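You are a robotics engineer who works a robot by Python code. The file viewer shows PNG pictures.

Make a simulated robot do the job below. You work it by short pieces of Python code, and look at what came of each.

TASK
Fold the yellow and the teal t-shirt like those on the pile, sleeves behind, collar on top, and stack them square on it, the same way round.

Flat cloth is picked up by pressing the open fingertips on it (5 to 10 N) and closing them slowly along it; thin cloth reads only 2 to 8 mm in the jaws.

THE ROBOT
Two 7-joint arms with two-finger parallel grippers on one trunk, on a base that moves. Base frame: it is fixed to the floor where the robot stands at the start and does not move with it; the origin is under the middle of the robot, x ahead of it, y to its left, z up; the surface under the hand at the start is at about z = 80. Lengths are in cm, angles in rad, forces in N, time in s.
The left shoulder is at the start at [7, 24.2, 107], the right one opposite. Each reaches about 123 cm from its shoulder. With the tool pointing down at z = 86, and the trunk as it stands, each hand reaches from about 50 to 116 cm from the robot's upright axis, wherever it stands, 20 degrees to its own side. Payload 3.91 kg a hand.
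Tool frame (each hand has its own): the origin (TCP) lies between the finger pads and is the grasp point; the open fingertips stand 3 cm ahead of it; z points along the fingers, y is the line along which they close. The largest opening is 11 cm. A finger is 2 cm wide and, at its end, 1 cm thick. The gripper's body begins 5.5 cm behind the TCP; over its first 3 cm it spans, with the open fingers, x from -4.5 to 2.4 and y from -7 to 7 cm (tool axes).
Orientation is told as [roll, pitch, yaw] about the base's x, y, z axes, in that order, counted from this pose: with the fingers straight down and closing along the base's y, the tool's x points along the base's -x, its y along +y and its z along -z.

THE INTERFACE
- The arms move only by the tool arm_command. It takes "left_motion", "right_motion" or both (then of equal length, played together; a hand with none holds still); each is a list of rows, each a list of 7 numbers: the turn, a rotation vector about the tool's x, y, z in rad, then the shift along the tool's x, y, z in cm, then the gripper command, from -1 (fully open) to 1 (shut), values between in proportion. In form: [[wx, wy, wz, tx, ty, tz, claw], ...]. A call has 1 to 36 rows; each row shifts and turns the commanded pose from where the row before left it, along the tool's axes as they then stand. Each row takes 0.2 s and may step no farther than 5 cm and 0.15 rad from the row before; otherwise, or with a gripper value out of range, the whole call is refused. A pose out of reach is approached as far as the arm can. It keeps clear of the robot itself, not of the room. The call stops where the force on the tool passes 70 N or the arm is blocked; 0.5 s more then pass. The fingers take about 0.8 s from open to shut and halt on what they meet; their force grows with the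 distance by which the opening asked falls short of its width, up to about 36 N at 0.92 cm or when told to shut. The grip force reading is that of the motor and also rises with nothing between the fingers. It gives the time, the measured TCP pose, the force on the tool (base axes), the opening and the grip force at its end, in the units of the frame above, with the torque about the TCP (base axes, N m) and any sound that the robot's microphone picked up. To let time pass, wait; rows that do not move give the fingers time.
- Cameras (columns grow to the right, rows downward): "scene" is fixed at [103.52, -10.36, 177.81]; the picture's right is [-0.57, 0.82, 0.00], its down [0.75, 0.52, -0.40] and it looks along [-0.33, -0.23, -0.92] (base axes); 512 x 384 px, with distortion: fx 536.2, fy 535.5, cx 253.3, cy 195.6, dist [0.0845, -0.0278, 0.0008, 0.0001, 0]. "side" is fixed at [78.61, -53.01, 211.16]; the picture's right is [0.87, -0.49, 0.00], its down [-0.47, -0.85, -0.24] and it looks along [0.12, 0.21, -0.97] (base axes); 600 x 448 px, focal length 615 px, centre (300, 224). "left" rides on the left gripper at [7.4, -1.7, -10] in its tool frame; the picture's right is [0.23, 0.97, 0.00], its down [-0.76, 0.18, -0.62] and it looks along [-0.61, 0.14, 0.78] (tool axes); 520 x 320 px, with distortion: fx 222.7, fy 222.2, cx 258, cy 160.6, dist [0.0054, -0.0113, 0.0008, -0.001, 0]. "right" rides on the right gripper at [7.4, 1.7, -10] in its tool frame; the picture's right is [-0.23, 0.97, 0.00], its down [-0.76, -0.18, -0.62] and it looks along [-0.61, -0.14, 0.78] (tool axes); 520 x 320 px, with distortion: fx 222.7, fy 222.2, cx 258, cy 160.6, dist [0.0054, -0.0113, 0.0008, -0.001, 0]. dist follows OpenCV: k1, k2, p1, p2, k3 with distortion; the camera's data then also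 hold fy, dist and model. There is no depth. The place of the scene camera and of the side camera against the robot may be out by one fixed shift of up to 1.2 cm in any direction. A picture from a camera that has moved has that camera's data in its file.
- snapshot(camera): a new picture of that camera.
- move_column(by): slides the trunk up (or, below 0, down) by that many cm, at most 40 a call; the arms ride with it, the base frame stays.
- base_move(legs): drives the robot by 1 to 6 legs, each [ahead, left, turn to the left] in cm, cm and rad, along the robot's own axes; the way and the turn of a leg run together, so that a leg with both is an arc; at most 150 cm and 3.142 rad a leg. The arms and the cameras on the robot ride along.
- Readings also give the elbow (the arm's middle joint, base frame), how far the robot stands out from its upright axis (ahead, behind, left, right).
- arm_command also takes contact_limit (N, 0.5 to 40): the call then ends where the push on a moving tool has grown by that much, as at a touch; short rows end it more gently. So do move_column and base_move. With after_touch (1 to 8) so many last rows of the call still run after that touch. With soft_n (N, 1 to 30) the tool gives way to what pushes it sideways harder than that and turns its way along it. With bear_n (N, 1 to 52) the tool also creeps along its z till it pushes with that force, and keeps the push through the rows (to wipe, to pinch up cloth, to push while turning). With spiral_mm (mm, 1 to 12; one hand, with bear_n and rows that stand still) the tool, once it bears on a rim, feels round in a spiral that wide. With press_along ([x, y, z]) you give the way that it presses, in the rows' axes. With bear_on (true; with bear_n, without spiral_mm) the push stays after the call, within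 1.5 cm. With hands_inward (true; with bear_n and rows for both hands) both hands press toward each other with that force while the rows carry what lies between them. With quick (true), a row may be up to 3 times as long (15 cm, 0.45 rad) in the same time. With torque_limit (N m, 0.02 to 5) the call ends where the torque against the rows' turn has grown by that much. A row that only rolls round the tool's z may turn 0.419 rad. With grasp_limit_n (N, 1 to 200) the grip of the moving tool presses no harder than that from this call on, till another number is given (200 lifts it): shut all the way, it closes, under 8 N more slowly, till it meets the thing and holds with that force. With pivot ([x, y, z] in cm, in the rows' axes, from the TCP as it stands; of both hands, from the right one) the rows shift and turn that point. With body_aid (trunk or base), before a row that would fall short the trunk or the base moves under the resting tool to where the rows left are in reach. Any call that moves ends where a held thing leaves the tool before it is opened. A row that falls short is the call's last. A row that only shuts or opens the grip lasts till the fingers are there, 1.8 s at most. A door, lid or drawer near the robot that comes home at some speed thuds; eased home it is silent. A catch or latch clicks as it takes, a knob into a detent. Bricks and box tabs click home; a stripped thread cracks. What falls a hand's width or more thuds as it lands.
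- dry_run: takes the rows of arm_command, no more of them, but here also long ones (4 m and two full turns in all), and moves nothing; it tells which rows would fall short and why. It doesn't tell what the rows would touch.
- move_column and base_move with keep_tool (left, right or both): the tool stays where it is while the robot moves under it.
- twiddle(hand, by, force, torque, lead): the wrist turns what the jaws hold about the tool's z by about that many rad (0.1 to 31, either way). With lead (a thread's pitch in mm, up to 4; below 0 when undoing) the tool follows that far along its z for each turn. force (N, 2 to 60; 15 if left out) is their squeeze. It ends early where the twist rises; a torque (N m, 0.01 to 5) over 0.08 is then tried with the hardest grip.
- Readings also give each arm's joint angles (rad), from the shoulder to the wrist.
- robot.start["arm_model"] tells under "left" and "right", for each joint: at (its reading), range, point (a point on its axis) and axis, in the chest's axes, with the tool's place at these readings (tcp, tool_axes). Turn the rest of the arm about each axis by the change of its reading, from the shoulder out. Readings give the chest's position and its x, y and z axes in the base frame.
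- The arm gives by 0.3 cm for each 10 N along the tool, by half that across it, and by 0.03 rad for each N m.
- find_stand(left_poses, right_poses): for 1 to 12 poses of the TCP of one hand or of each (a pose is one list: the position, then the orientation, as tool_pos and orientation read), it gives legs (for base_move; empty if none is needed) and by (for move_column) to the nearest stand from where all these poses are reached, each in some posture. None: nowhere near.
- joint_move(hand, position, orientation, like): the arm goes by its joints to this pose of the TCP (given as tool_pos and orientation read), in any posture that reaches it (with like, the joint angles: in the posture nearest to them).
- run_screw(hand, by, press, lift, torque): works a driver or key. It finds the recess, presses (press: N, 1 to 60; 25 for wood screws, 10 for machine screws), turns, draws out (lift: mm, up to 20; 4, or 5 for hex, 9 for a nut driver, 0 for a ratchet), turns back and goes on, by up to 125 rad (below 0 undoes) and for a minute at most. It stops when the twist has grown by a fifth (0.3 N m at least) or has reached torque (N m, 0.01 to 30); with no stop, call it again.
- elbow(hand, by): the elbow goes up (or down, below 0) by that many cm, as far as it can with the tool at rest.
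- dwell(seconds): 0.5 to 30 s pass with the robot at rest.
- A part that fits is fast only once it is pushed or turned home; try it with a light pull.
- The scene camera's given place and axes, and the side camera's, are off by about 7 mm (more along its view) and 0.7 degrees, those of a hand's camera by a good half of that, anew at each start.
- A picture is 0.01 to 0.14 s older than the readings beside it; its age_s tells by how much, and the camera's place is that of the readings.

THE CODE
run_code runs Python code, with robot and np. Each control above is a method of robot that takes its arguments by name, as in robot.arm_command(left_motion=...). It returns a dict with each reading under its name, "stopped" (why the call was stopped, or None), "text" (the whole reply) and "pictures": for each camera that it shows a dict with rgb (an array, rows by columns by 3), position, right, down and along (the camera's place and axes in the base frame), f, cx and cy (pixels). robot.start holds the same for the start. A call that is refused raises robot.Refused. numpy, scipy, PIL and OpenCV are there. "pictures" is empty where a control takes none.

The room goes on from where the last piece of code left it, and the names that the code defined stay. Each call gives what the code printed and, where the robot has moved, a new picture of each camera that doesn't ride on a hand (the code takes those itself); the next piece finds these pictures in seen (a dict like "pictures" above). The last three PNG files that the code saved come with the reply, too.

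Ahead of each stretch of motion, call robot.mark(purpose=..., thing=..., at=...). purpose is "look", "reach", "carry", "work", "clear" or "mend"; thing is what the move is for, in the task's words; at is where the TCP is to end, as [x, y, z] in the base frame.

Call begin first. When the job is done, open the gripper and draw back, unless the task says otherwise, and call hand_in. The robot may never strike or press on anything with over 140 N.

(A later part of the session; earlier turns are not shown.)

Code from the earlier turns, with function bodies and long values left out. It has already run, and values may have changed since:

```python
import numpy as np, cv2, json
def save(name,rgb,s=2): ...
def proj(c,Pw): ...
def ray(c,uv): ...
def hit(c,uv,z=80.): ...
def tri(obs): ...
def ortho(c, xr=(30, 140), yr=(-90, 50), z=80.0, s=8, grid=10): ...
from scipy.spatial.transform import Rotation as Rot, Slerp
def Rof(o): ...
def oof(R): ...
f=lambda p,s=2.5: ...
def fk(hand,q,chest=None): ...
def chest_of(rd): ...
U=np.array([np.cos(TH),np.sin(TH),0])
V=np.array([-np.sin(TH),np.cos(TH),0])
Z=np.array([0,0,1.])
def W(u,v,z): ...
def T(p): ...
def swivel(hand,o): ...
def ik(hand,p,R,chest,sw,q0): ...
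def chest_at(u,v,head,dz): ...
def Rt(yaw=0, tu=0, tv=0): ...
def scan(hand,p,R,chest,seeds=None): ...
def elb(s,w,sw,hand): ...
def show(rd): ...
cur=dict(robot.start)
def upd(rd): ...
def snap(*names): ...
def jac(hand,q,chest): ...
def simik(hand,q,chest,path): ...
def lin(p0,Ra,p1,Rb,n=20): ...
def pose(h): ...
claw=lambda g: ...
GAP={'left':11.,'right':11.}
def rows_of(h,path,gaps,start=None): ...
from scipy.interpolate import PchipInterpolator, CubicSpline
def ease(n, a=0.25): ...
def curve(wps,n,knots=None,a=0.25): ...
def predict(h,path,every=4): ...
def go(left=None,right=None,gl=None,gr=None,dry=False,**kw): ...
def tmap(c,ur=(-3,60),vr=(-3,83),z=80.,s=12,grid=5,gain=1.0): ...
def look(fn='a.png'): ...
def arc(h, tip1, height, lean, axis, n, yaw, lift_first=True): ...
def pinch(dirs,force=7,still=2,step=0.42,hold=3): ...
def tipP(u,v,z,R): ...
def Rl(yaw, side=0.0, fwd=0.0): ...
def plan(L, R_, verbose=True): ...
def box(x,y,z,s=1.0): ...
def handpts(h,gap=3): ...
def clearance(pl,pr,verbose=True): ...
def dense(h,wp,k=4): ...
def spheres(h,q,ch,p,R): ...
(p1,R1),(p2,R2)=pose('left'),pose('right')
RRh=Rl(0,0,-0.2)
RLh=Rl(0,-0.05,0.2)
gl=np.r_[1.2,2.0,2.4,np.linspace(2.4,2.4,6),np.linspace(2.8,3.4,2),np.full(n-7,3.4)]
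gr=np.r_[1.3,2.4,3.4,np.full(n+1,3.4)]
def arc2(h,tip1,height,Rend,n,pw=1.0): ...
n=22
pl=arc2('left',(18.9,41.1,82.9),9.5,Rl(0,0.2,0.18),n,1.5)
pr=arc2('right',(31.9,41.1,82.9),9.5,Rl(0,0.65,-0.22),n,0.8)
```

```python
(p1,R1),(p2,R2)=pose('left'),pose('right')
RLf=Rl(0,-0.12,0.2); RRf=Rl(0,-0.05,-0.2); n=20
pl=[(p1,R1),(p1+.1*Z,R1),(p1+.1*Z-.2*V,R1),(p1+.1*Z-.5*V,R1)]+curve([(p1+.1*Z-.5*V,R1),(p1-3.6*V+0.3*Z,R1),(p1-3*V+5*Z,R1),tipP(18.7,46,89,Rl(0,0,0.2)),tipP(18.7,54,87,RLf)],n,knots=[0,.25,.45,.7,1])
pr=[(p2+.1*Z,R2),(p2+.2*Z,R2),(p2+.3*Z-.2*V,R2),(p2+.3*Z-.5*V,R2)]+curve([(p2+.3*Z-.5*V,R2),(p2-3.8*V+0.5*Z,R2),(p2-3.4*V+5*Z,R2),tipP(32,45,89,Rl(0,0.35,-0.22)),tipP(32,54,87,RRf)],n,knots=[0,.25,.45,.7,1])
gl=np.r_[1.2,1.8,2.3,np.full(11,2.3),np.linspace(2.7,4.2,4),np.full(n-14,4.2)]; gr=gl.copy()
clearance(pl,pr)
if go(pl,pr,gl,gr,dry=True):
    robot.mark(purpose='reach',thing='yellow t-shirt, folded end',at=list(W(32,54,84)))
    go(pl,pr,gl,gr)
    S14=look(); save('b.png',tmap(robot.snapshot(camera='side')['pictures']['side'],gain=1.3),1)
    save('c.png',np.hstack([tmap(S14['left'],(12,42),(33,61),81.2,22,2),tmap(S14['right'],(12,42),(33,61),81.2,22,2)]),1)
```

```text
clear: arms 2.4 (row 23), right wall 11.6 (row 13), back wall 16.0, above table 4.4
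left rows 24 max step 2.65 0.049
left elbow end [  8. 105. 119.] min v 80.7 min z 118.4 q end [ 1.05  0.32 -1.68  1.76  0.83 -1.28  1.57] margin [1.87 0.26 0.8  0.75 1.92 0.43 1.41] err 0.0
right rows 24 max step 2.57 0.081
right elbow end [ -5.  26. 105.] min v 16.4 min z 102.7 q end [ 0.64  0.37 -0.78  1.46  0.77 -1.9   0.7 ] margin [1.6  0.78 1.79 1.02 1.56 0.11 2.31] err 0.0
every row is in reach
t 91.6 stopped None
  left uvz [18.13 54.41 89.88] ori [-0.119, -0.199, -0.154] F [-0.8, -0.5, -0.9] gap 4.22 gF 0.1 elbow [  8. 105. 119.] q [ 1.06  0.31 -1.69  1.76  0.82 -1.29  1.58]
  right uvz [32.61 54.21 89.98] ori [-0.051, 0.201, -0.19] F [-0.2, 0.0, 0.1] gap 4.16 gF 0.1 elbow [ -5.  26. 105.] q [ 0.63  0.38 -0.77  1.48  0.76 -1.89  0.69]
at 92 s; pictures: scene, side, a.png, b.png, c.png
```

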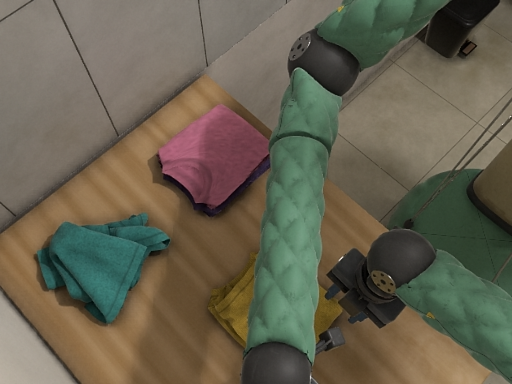

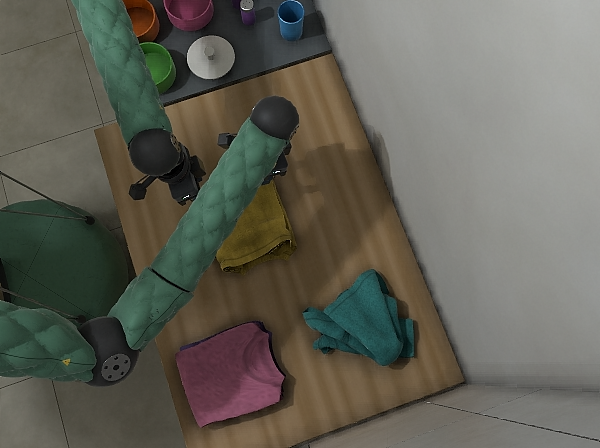

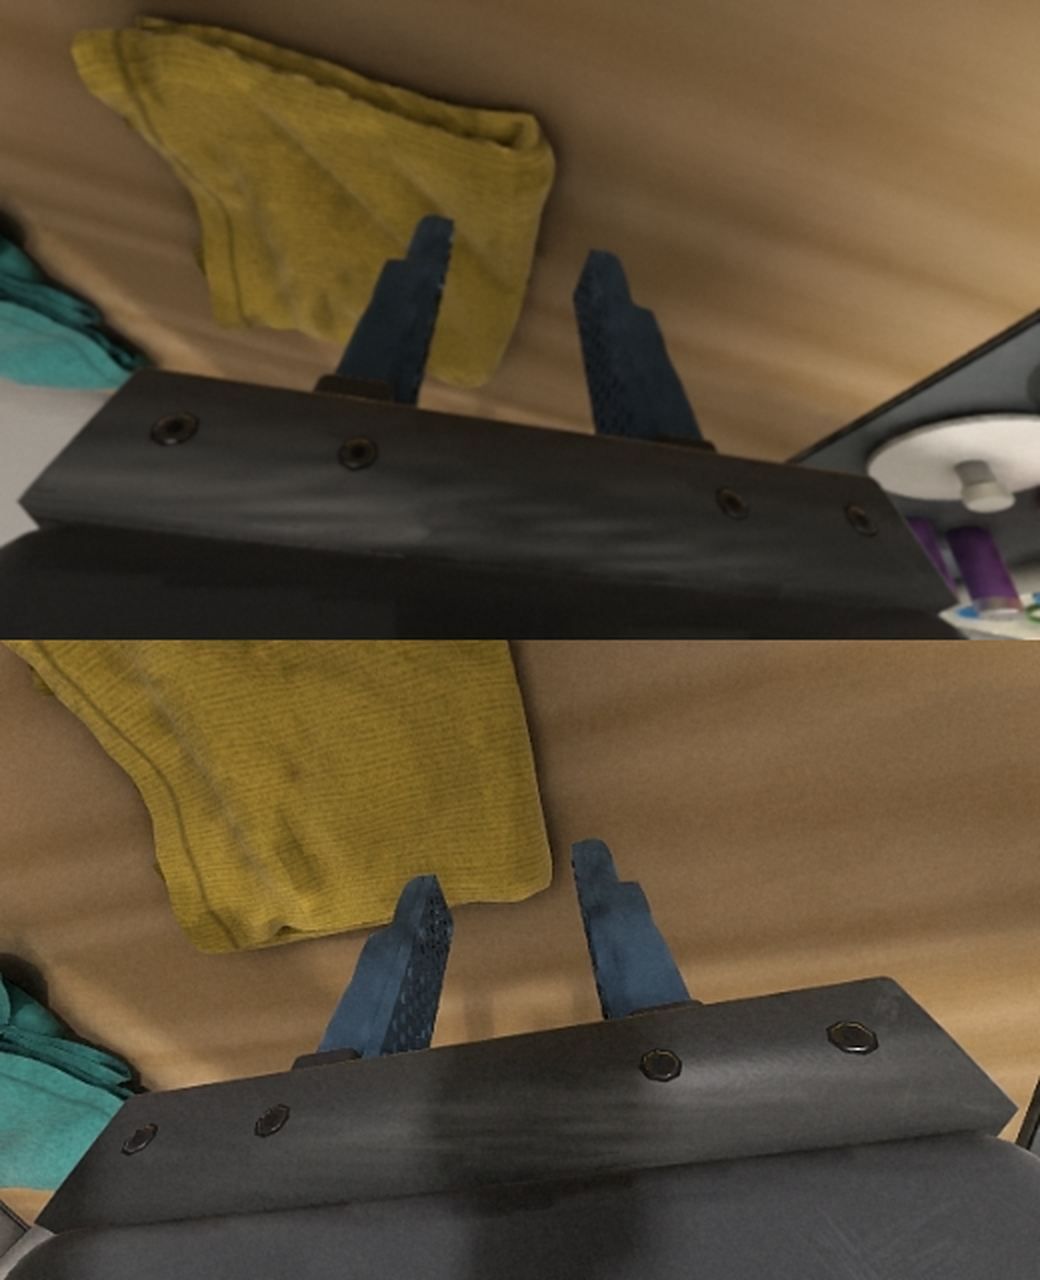

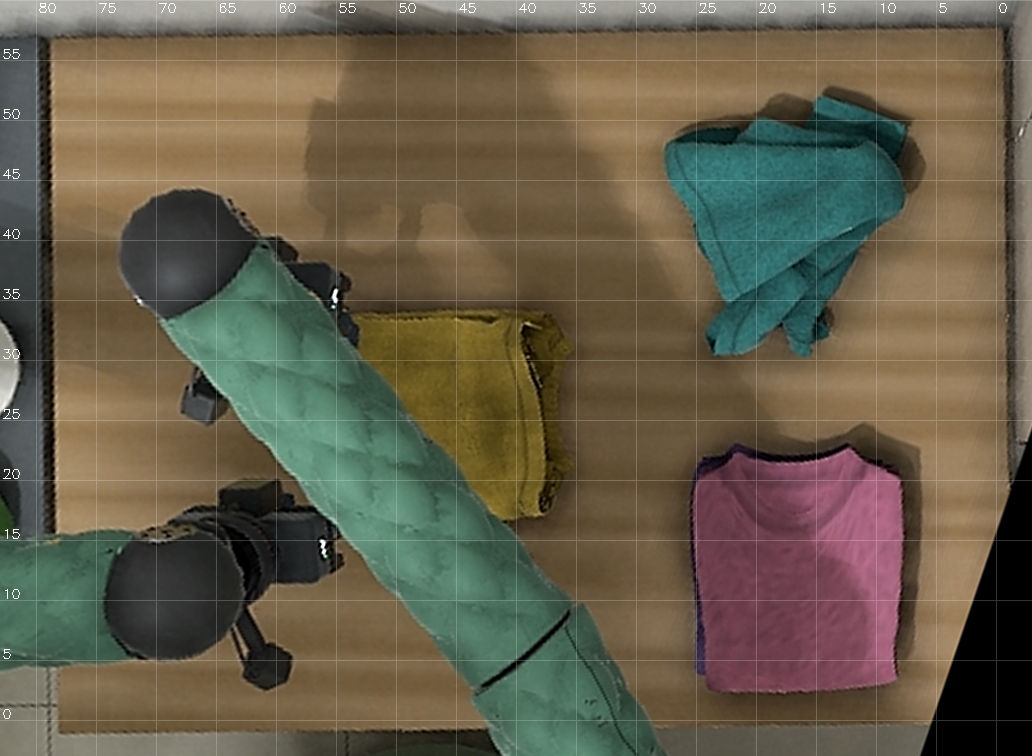

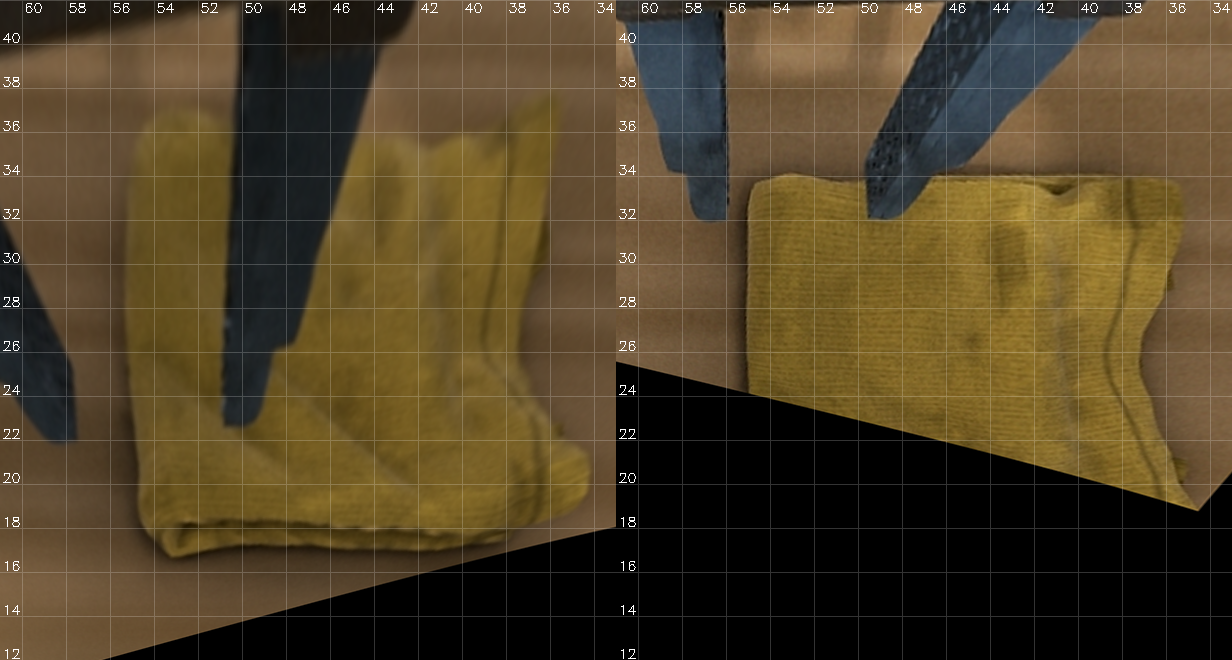

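```python
def pair(u,v,z,yaw,side,fl,fr,half=6.65,dsl=0.):
    # both fingertips about a middle point; at yaw 0 the right hand is the far one
    d=np.array([np.cos(yaw),np.sin(yaw)])*half
    return tipP(u-d[0],v-d[1],z,Rl(yaw,side+dsl,fl)),tipP(u+d[0],v+d[1],z,Rl(yaw,side,fr))
YE=-np.pi/2+0.02
ks=[pair(25.35,53.5,80.8,0,-0.05,0.2,-0.2,dsl=-0.07),pair(25.35,49,92,0,0.1,0.2,-0.2,dsl=-0.1),pair(25,41,103,-0.15,0.2,0.2,-0.2,dsl=-0.1),pair(23,29,106,-0.8,0.3,0.28,-0.1),pair(21,16.8,105,YE,0.35,0.33,-0.03),pair(12,16.6,96,YE,0.5,0.33,-0.03),pair(3,16.4,85,YE,0.65,0.33,-0.03)]
L=[k[0] for k in ks]; R_=[k[1] for k in ks]
plan(L,R_); print(clearance(dense('left',L),dense('right',R_)).round(1)[3::4].T)
```

```text
left 1 [ 1.    0.28 -1.71  1.67  0.78 -1.22  1.56] [  7. 104. 116.] 0.0
  left 2 [ 1.12  0.18 -1.67  1.72  0.9  -1.47  1.6 ] [ 11.  98. 121.] 0.0
  left 3 [ 1.25  0.04 -1.62  1.68  1.04 -1.63  1.49] [ 14.  90. 128.] 0.0
  left 4 [ 1.39 -0.11 -1.74  1.63  0.98 -1.52  0.96] [ 15.  83. 135.] 0.0
  left 5 [ 1.41 -0.17 -1.79  1.47  1.01 -1.1   0.2 ] [ 14.  79. 136.] 0.0
  left 6 [ 1.32 -0.23 -1.94  1.57  0.69 -1.16  0.47] [ 12.  76. 131.] 0.0
  left 7 [ 1.16 -0.33 -2.13  1.53  0.4  -1.26  0.67] [  8.  72. 123.] 0.0
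  right 1 [ 0.61  0.36 -0.79  1.38  0.74 -1.8   0.65] [ -6.  27. 104.] 0.0
  right 2 [ 0.61  0.46 -0.65  1.55  0.91 -1.9   0.63] [ -7.  22. 106.] 0.0
  right 3 [ 0.6   0.57 -0.45  1.67  1.08 -2.    0.73] [ -8.  16. 108.] 0.0
  right 4 [ 0.33  0.72 -0.08  1.85  1.05 -1.82  1.15] [-21.   8. 107.] 0.0
  right 5 [ 0.04  0.72  0.25  1.98  0.79 -1.72  1.65] [-32.   7. 105.] 0.0
  right 6 [-0.29  0.58  0.42  2.09  0.74 -1.44  1.52] [-47.  13. 101.] 0.0
  right 7 [-0.53  0.4   0.49  2.06  0.75 -1.06  1.3 ] [-59.  21. 101.] 0.0
every row is in reach
clear: arms 1.7 (row 7), right wall 1.4 (row 19), back wall 16.4, above table 6.5
[[ 2.5  1.7  2.2  3.5  3.   3.   3. ]
 [21.9 16.7 10.9  3.2  1.4  5.   4.8]
 [16.4 16.4 17.5 23.1 32.6 39.  43.6]
 [ 7.8 18.7 21.8 20.8 18.9 15.3  6.5]]
at 92 s; pictures: scene, side
```

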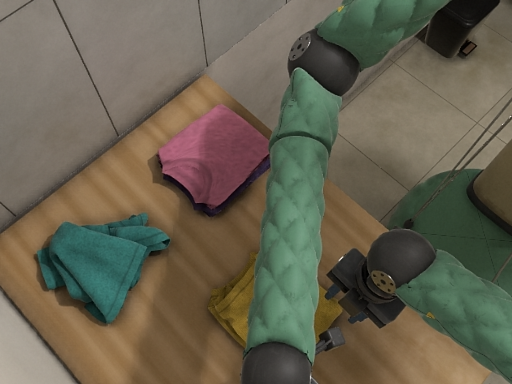

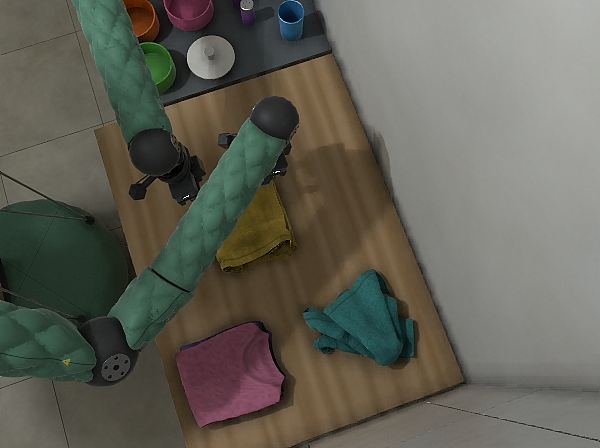

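```python
go(curve([pose('left'),tipP(18.9,54.0,81.6,RLf)],7),curve([pose('right'),tipP(32,54.3,81.6,RRf)],7))
rd=pinch({'left':-1.6*V,'right':-1.6*V})
S15=look(); save('b.png',tmap(robot.snapshot(camera='side')['pictures']['side'],gain=1.3),1)
```

```text
t 93.5 stopped None
  left uvz [18.31 54.32 84.58] ori [-0.119, -0.199, -0.154] F [-1.0, -0.5, -0.2] gap 4.22 gF 0.0 elbow [  6. 104. 116.] q [ 1.01  0.3  -1.71  1.68  0.78 -1.23  1.56]
  right uvz [32.59 54.5  84.62] ori [-0.049, 0.201, -0.19] F [-0.2, 0.3, 0.6] gap 4.16 gF 0.1 elbow [ -6.  27. 104.] q [ 0.61  0.36 -0.79  1.4   0.73 -1.81  0.66]
t 101.7 stopped None
  left uvz [18.64 52.59 83.85] ori [-0.126, -0.192, -0.157] F [-1.7, 1.2, 7.0] gap 0.81 gF 12.8 elbow [  6. 103. 116.] q [ 1.    0.26 -1.7   1.64  0.78 -1.22  1.54]
  right uvz [32.39 52.89 83.86] ori [-0.045, 0.201, -0.187] F [-1.1, 1.9, 7.3] gap 0.77 gF 12.0 elbow [ -7.  26. 104.] q [ 0.6   0.37 -0.78  1.39  0.74 -1.8   0.64]
at 102 s; pictures: scene, side, a.png, b.png
```

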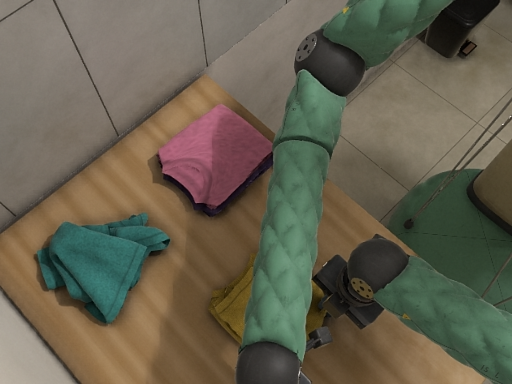

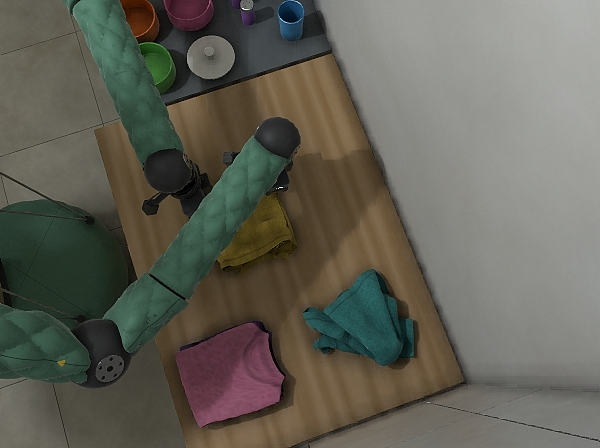

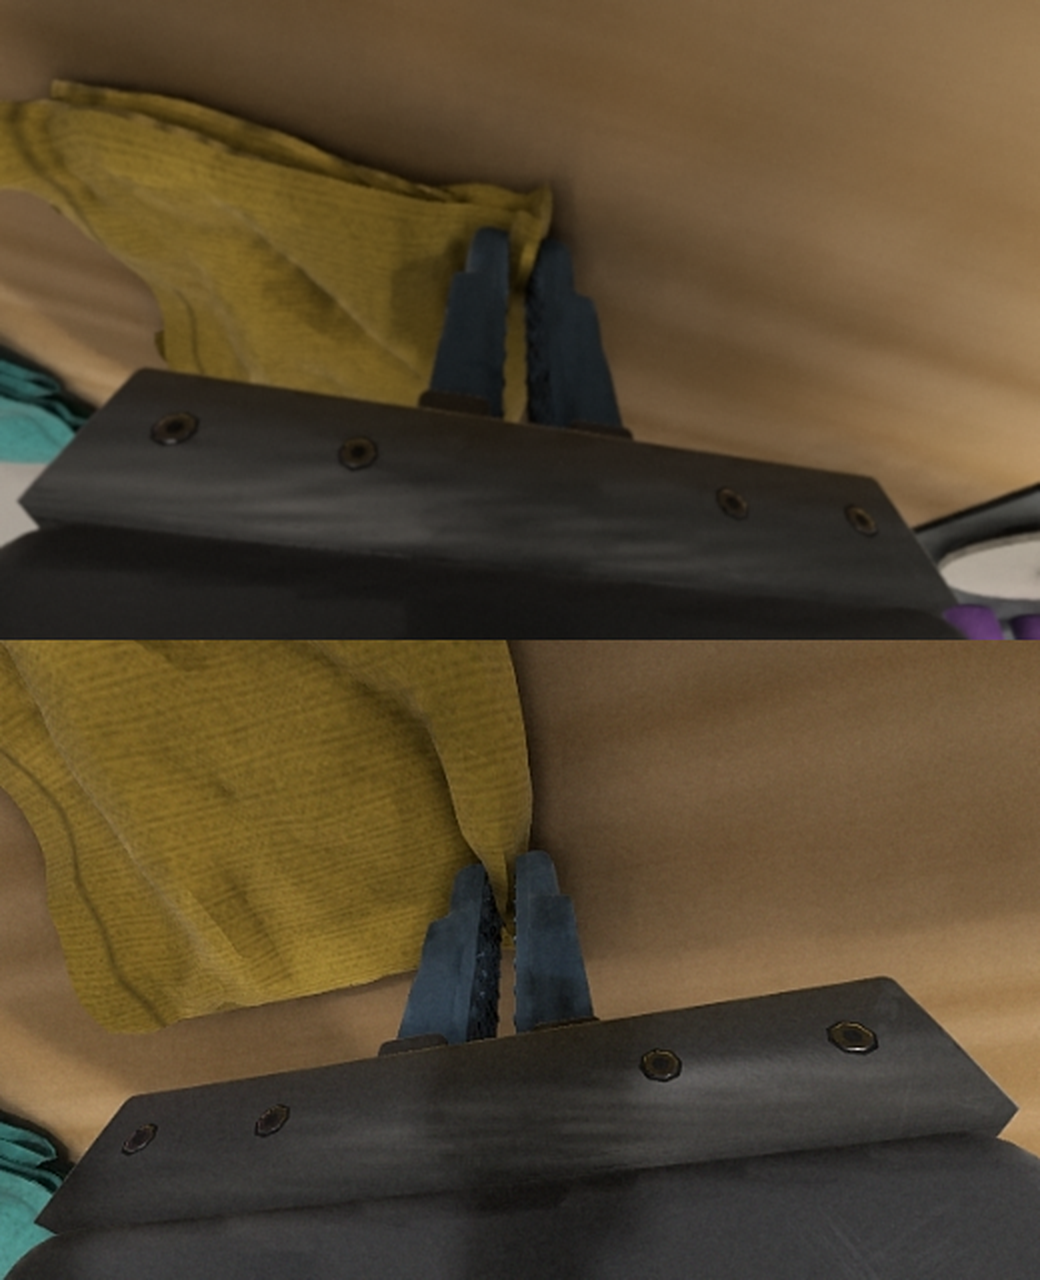

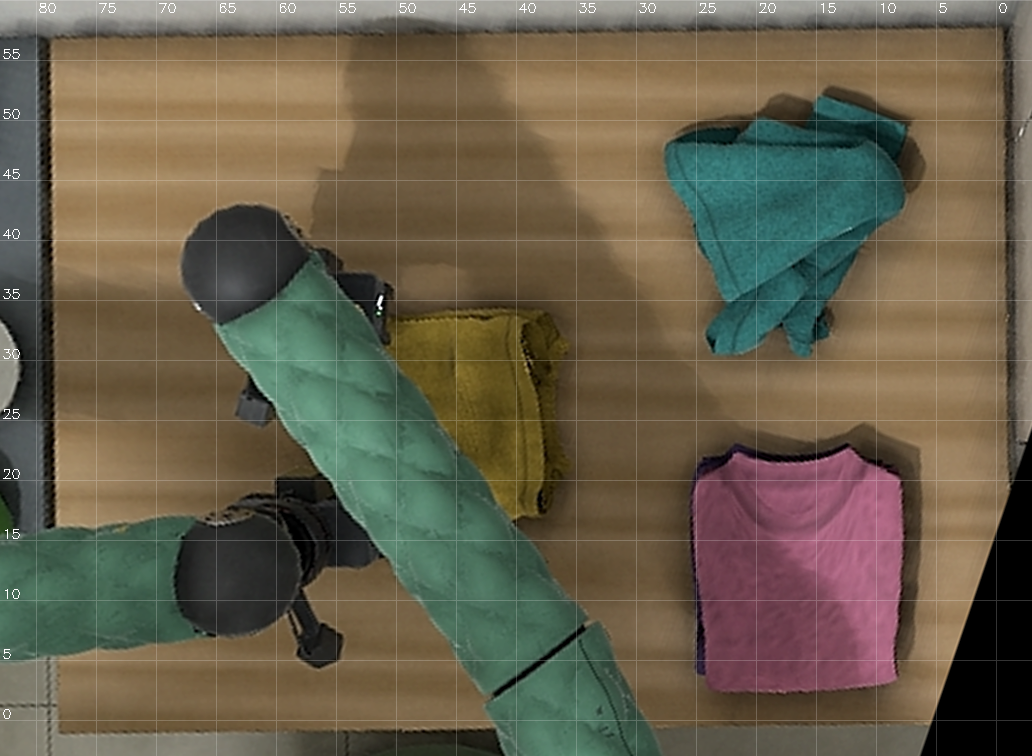

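```python
def tip(h): p,R=pose(h); return T(p+3*R[:,2])
print(tip('left').round(2),tip('right').round(2),GAP)
def pairpath(keys,n,knots=None,a=0.25):
    # keys: (u,v,z,yaw,side,fl,fr,half,dsl); starts from the measured poses
    K=np.array(keys,float); kn=np.linspace(0,1,len(K)) if knots is None else np.array(knots,float)/knots[-1]
    f_=PchipInterpolator(kn,K); s=np.clip(ease(n,a),0,1); raw=[pair(*f_(x)) for x in s]; k0=pair(*K[0]); out=[]
    for i,h in enumerate(('left','right')):
        p,R=pose(h); dp=p-k0[i][0]; dr=Rot.from_matrix(R@k0[i][1].T).as_rotvec(); o=[]
        for x,w in zip(s,raw):
            k=max(0,1-x/kn[1]); o.append((w[i][0]+k*dp,Rot.from_rotvec(k*dr).as_matrix()@w[i][1]))
        out.append(o)
    return out
H=6.35
keys=[(25.5,52.5,80.9,0.03,-0.05,.2,-.2,H,-.07),(25.5,49.5,90,0.02,.12,.2,-.2,H,-.12),(25.3,42.5,99.5,-0.12,.27,.23,-.17,H,-.12),(24.5,39.5,103.5,-0.75,.38,.3,-.1,H,-.05),(22,37,105,YE,.45,.35,-.03,H,0)]
pl,pr=pairpath(keys,28,knots=[0,.2,.42,.7,1])
clearance(pl,pr); go(pl,pr,dry=True)
```

```text
[19.21 52.22 80.93] [31.79 52.76 80.92] {'left': 0.0, 'right': 0.0}
clear: arms 1.3 (row 7), right wall 8.7 (row 19), back wall 16.5, above table 8.1
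left rows 28 max step 2.63 0.124
left elbow end [ 16.  98. 140.] min v 89.9 min z 115.9 q end [ 1.49  0.18 -1.89  1.86  0.83 -1.04  0.32] margin [1.48 0.43 0.67 0.65 1.88 0.37 1.41] err 0.0
right rows 28 max step 2.88 0.122
right elbow end [-28.  16.  99.] min v 13.5 min z 99.2 q end [ 0.12  0.54 -0.02  2.18  0.54 -1.75  1.88] margin [1.27 0.77 1.79 0.34 1.78 0.1  1.12] err 0.0
every row is in reach
at 102 s; pictures: scene, side
```

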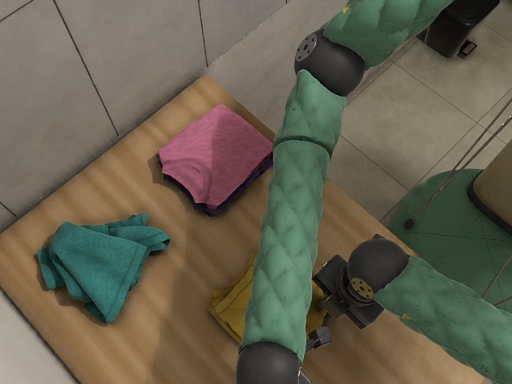

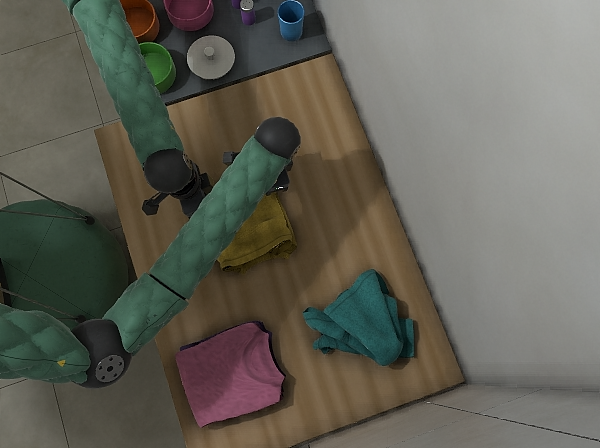

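```python
keys=[(25.5,52.5,80.9,0.03,-0.05,.2,-.2,H,-.07),(25.5,49.5,90,0.02,.12,.2,-.2,H,-.12),(25.3,43.5,99,-0.12,.27,.23,-.17,H,-.12),(24.5,42,102.5,-0.75,.4,.3,-.1,H,-.05),(22.5,41,104.5,YE,.48,.35,-.03,H,0)]
pl,pr=pairpath(keys,28,knots=[0,.2,.42,.7,1])
c=clearance(pl,pr)
if go(pl,pr,dry=True) and c[:,1].min()>8:
    robot.mark(purpose='carry',thing='folded yellow t-shirt to the pile',at=list(W(2,10,87)))
    go(pl,pr)
    S16=look(); s_=snap('scene','side'); S16.update(s_); save('b.png',s_['scene']['rgb'],2.2)
```

```text
clear: arms 1.3 (row 7), right wall 10.2 (row 18), back wall 16.5, above table 8.1
left rows 28 max step 2.48 0.125
left elbow end [ 15. 102. 140.] min v 91.2 min z 115.9 q end [ 1.51  0.24 -1.93  1.92  0.77 -1.02  0.34] margin [1.46 0.45 0.63 0.6  1.89 0.37 1.41] err 0.0
right rows 28 max step 2.66 0.123
right elbow end [-27.  19.  98.] min v 15.0 min z 97.8 q end [ 0.13  0.48 -0.08  2.19  0.47 -1.74  1.9 ] margin [1.29 0.77 1.79 0.32 1.79 0.11 1.1 ] err 0.0
every row is in reach
t 107.7 stopped None
  left uvz [ 20.84  48.26 106.67] ori [0.511, -0.309, -1.899] F [-2.0, -1.3, -2.7] gap 0.68 gF 8.1 elbow [ 15. 102. 140.] q [ 1.5   0.24 -1.94  1.93  0.74 -1.03  0.36]
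  right uvz [ 21.09  34.52 106.81] ori [0.487, 0.023, -1.717] F [-0.1, 0.5, -0.1] gap 0.68 gF 8.9 elbow [-28.  11. 103.] q [ 0.14  0.66 -0.2   2.2   0.55 -1.63  2.07]
at 108 s; pictures: scene, side, a.png, b.png
```

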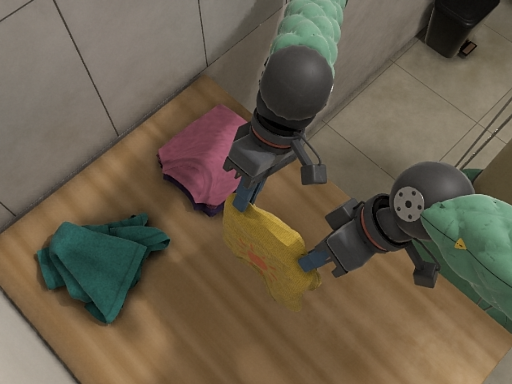

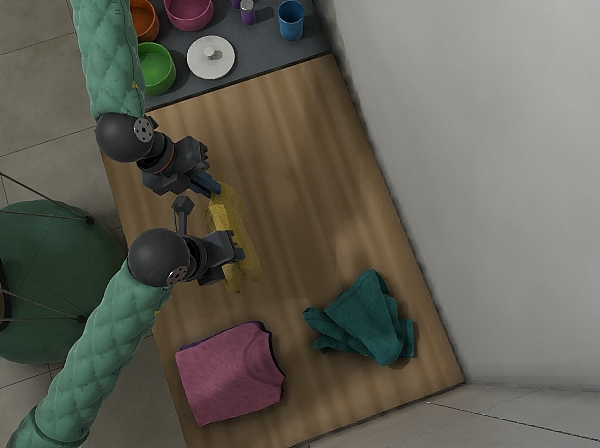

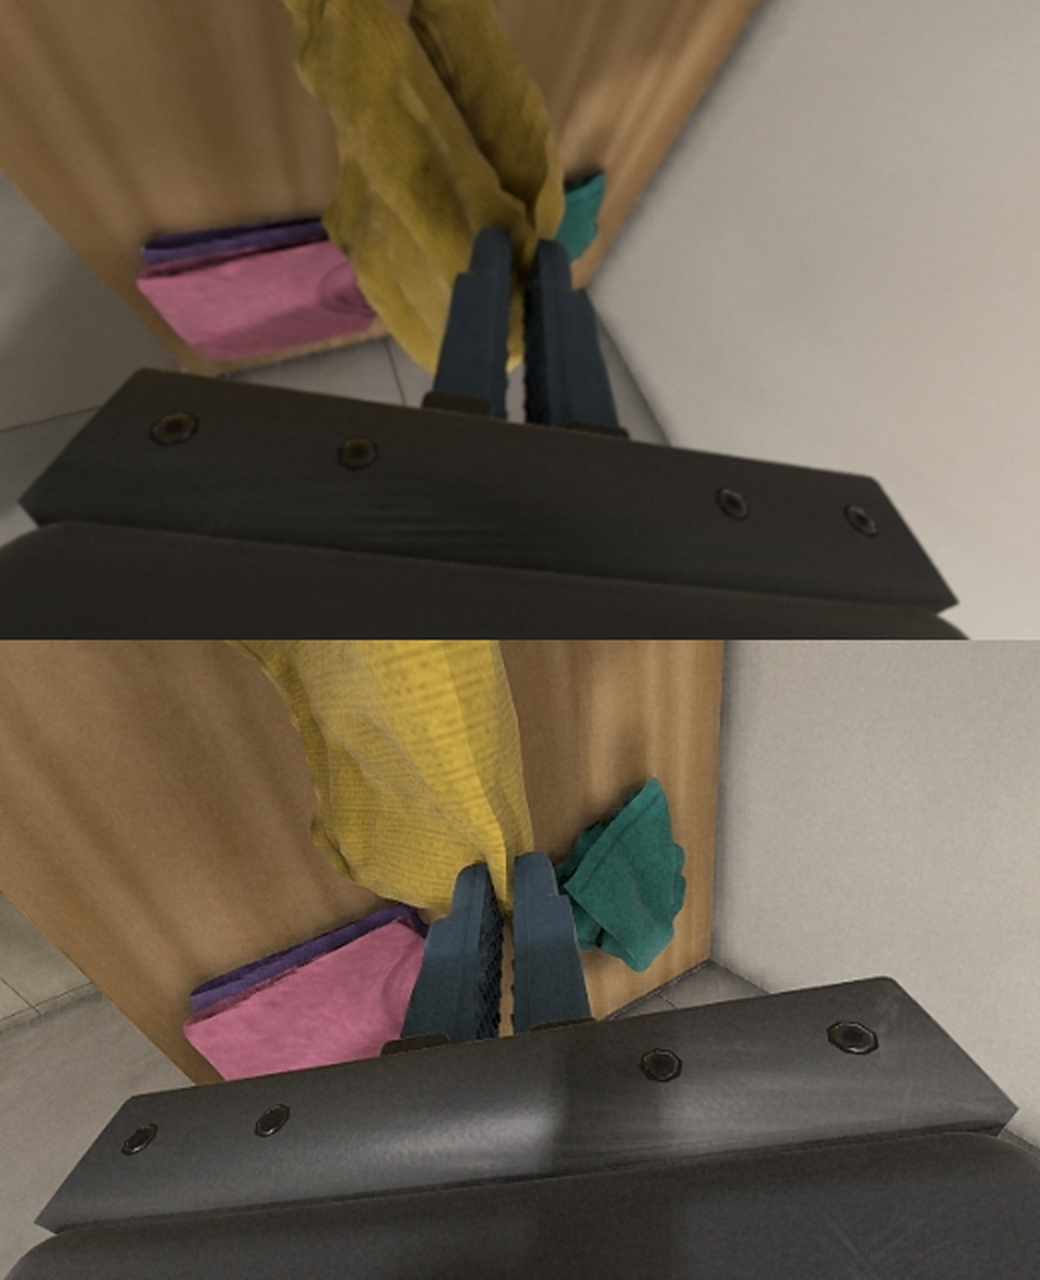

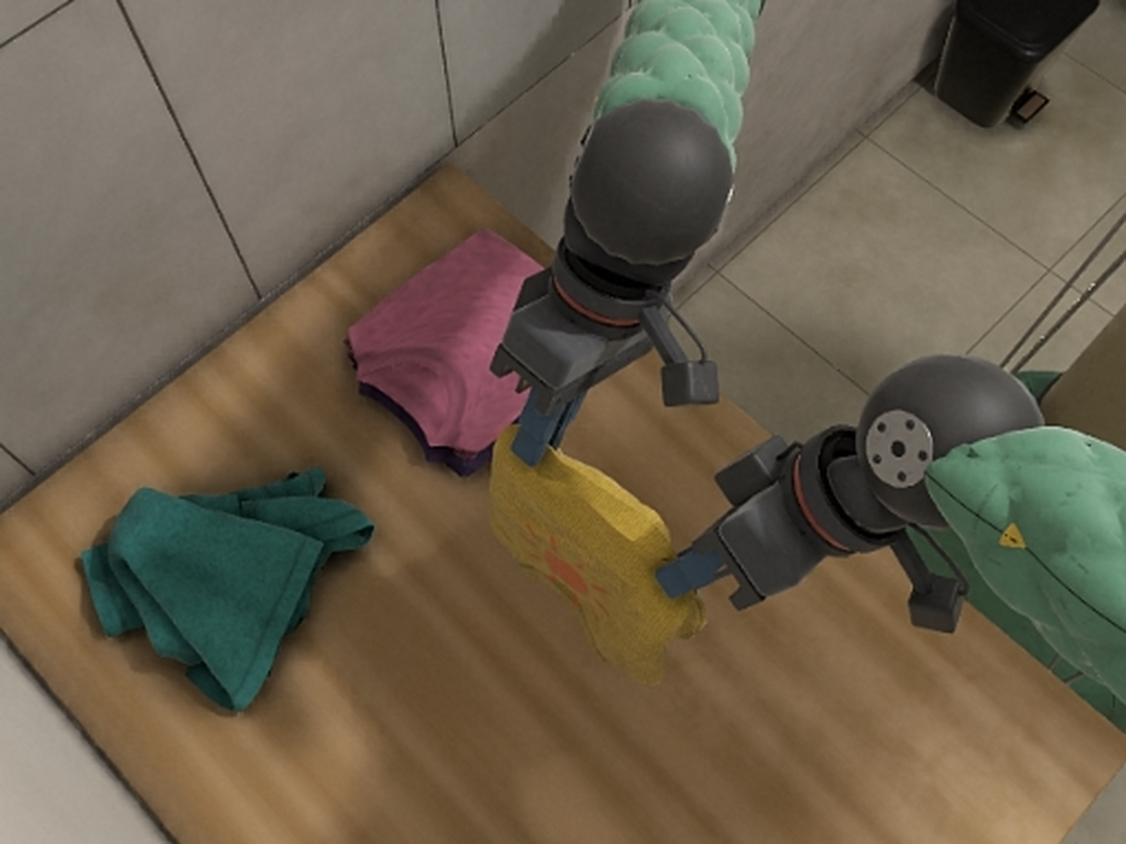

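```python
ch=chest_of(cur); q=np.array(cur['right_joint angles']); t,R,o=fk('right',q,ch); print('swivel',swivel('right',o),T(o[3]))
k_now=(22.5,41,104.5,YE,.48,.35,-.03,H,0)
ks=[pair(*k) for k in [(21,16.5,104,YE,.5,.35,-.03,H,0),(12,16.5,96,YE,.6,.35,-.03,H,0),(4.5,16.4,85.5,YE,.7,.35,-.03,H,0)]]
for sw in (0.7,0.5,0.35,0.2):
    q1,e=ik('right',t,R,ch,sw,q); off=t-pose('right')[0]
    out=simik('right',q1,ch,[(p+off,R_) for p,R_ in dense('right',[k[1] for k in ks],8)])
    print(sw,q1.round(2),T(fk('right',q1,ch)[2][3]).round(1),[ (o_[1].round().tolist(),round(o_[0][5],2),round(o_[0][0],2)) for o_ in out[7::8]])
save('a.png',np.hstack([cv2.resize(S16['side']['rgb'][150:330,150:320],None,fx=4,fy=4,interpolation=cv2.INTER_CUBIC),cv2.resize(S16['scene']['rgb'][160:340,190:360],None,fx=4,fy=4,interpolation=cv2.INTER_CUBIC)]),1)
```

```text
swivel 0.7358824523185445 [-27.50840283  10.7158696  102.60145994]
0.7 [ 0.14  0.63 -0.18  2.2   0.53 -1.64  2.04] [-27.7  12.  101.6] [([-37.0, 3.0, 109.0], np.float64(-1.43), np.float64(-0.1)), ([-50.0, 7.0, 106.0], np.float64(-1.2), np.float64(-0.41)), ([-60.0, 14.0, 105.0], np.float64(-0.9), np.float64(-0.59))]
0.5 [ 0.11  0.46 -0.06  2.2   0.43 -1.73  1.88] [-28.2  19.5  97. ] [([-35.0, 10.0, 102.0], np.float64(-1.58), np.float64(-0.03)), ([-48.0, 15.0, 100.0], np.float64(-1.35), np.float64(-0.31)), ([-58.0, 22.0, 100.0], np.float64(-1.04), np.float64(-0.5))]
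0.35 [ 0.11  0.33  0.01  2.2   0.35 -1.78  1.75] [-28.1  25.7  94.5] [([-33.0, 15.0, 99.0], np.float64(-1.67), np.float64(0.02)), ([-46.0, 21.0, 96.0], np.float64(-1.44), np.float64(-0.24)), ([-56.0, 28.0, 96.0], np.float64(-1.14), np.float64(-0.43))]
0.2 [ 0.12  0.2   0.09  2.2   0.26 -1.82  1.61] [-27.6  32.1  92.8] [([-30.0, 21.0, 96.0], np.float64(-1.75), np.float64(0.08)), ([-43.0, 27.0, 94.0], np.float64(-1.53), np.float64(-0.16)), ([-53.0, 33.0, 94.0], np.float64(-1.23), np.float64(-0.35))]
at 108 s; pictures: a.png
```

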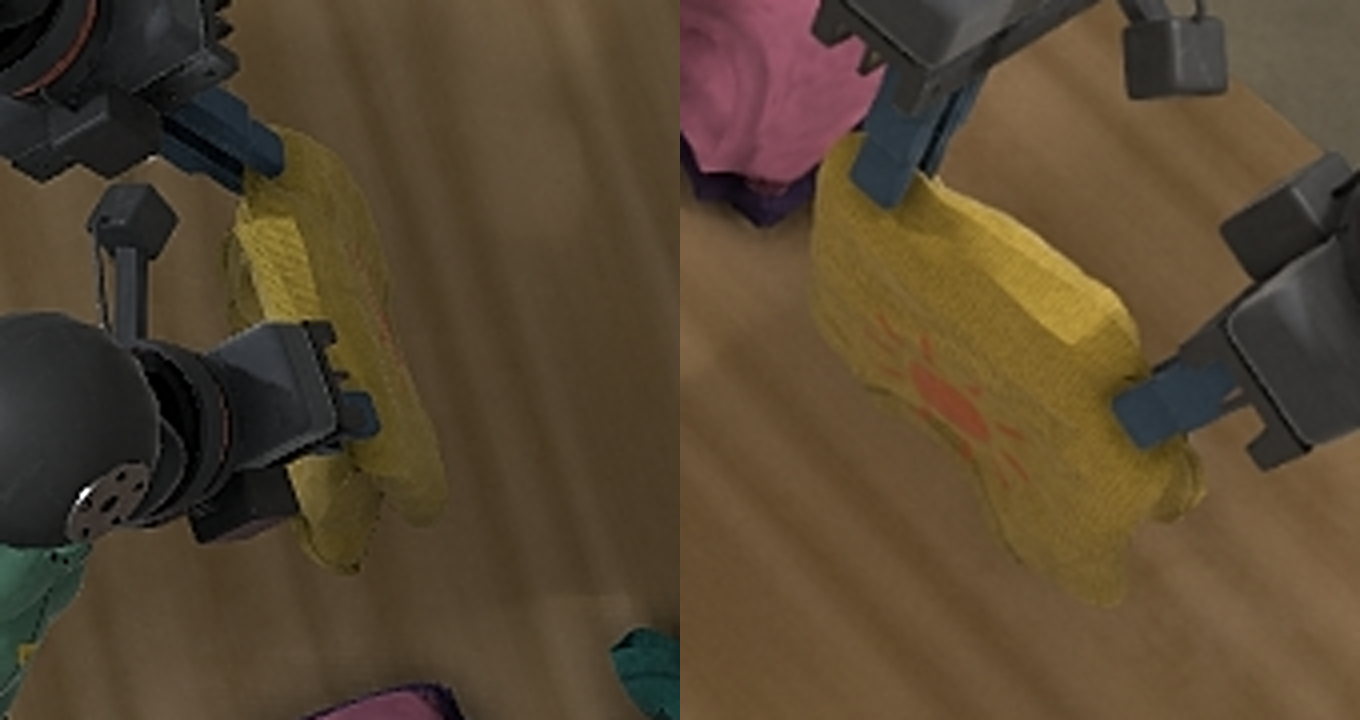

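```python
for z in (86,88,90):
    print(z,'side hem R',T(hit(S16['side'],(236.2,292.5),z)).round(1),'collar R',T(hit(S16['side'],(256.2,280),z)).round(1),'scene collar L',T(hit(S16['scene'],(295,310),z)).round(1),'hem L',T(hit(S16['scene'],(318.7,285),z)).round(1))
print(tip('left').round(1),tip('right').round(1))
rd=upd(robot.elbow(hand='right',by=-8))
```

```text
86 side hem R [18.9 31.1 86. ] collar R [23.6 32.3 86. ] scene collar L [24.7 49.8 86. ] hem L [18.7 49.8 86. ]
88 side hem R [19.  30.8 88. ] collar R [23.6 31.9 88. ] scene collar L [25.1 50.  88. ] hem L [19.2 50.  88. ]
90 side hem R [19.1 30.5 90. ] collar R [23.6 31.6 90. ] scene collar L [25.5 50.2 90. ] hem L [19.7 50.1 90. ]
[ 22.2  47.3 104.2] [ 22.5  34.6 104.2]
t 109.5 stopped None
  left uvz [ 20.84  48.33 106.68] ori [0.511, -0.311, -1.899] F [-2.2, -1.2, -2.6] gap 0.68 gF 8.3 elbow [ 15. 102. 140.] q [ 1.5   0.24 -1.94  1.93  0.74 -1.03  0.36]
  right uvz [ 21.1   34.62 106.85] ori [0.487, 0.023, -1.717] F [-0.5, 0.3, -0.1] gap 0.68 gF 8.9 elbow [-28.  25.  95.] q [ 0.11  0.36  0.    2.2   0.37 -1.77  1.77]
at 110 s; pictures: scene, side
```

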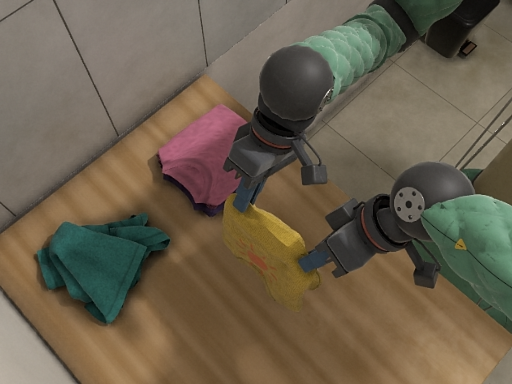

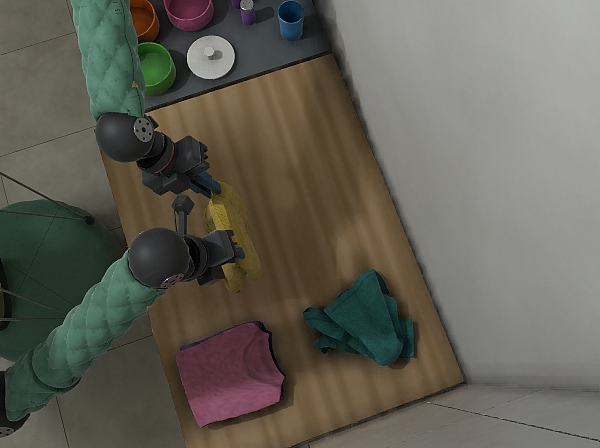

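```python
print(T(tri([(S16['side'],np.array((236.2,292.5))),(S16['right'],f((320,838-640),2)),(S16['left'],f((328,228),2))])[0]).round(1))
keys=[(22.35,41,104.2,YE,.48,.35,-.03,H,0),(23.5,28,102.5,YE,.49,.35,-.03,H,0),(24.3,16.7,100.2,YE,.5,.35,-.03,H,0)]
pl,pr=pairpath(keys,16,a=0.35)
c=clearance(pl,pr)
if go(pl,pr,dry=True) and c[:,1].min()>4:
    go(pl,pr)
    S17=look(); s_=snap('scene','side'); S17.update(s_)
    save('b.png',np.hstack([cv2.resize(s_['side']['rgb'][270:440,160:330],None,fx=4,fy=4,interpolation=cv2.INTER_CUBIC),cv2.resize(s_['scene']['rgb'][80:250,110:280],None,fx=4,fy=4,interpolation=cv2.INTER_CUBIC)]),1)
```

```text
[18.1 32.3 87.2]
clear: arms 2.5 (row 0), right wall 5.5 (row 15), back wall 30.7, above table 8.8
left rows 16 max step 2.18 0.002
left elbow end [ 14.  78. 135.] min v 77.7 min z 135.2 q end [ 1.4  -0.2  -1.9   1.41  0.84 -1.    0.28] margin [1.46 0.2  0.63 0.59 2.02 0.98 2.64] err 0.0
right rows 16 max step 2.19 0.002
right elbow end [-32.  15.  99.] min v 15.1 min z 95.0 q end [ 0.04  0.53  0.31  1.92  0.64 -1.58  1.48] margin [1.19 0.76 2.25 0.32 2.23 0.23 1.23] err 0.0
every row is in reach
t 113.6 stopped None
  left uvz [ 22.81  24.04 102.63] ori [0.529, -0.3, -1.902] F [-2.1, -1.6, -2.6] gap 0.68 gF 8.0 elbow [ 14.  78. 135.] q [ 1.4  -0.2  -1.9   1.42  0.82 -1.01  0.29]
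  right uvz [ 22.93  10.16 102.81] ori [0.496, 0.024, -1.723] F [-0.3, 0.3, 0.0] gap 0.68 gF 8.7 elbow [-32.  16.  99.] q [ 0.04  0.52  0.31  1.93  0.62 -1.58  1.49]
at 114 s; pictures: scene, side, a.png, b.png
```

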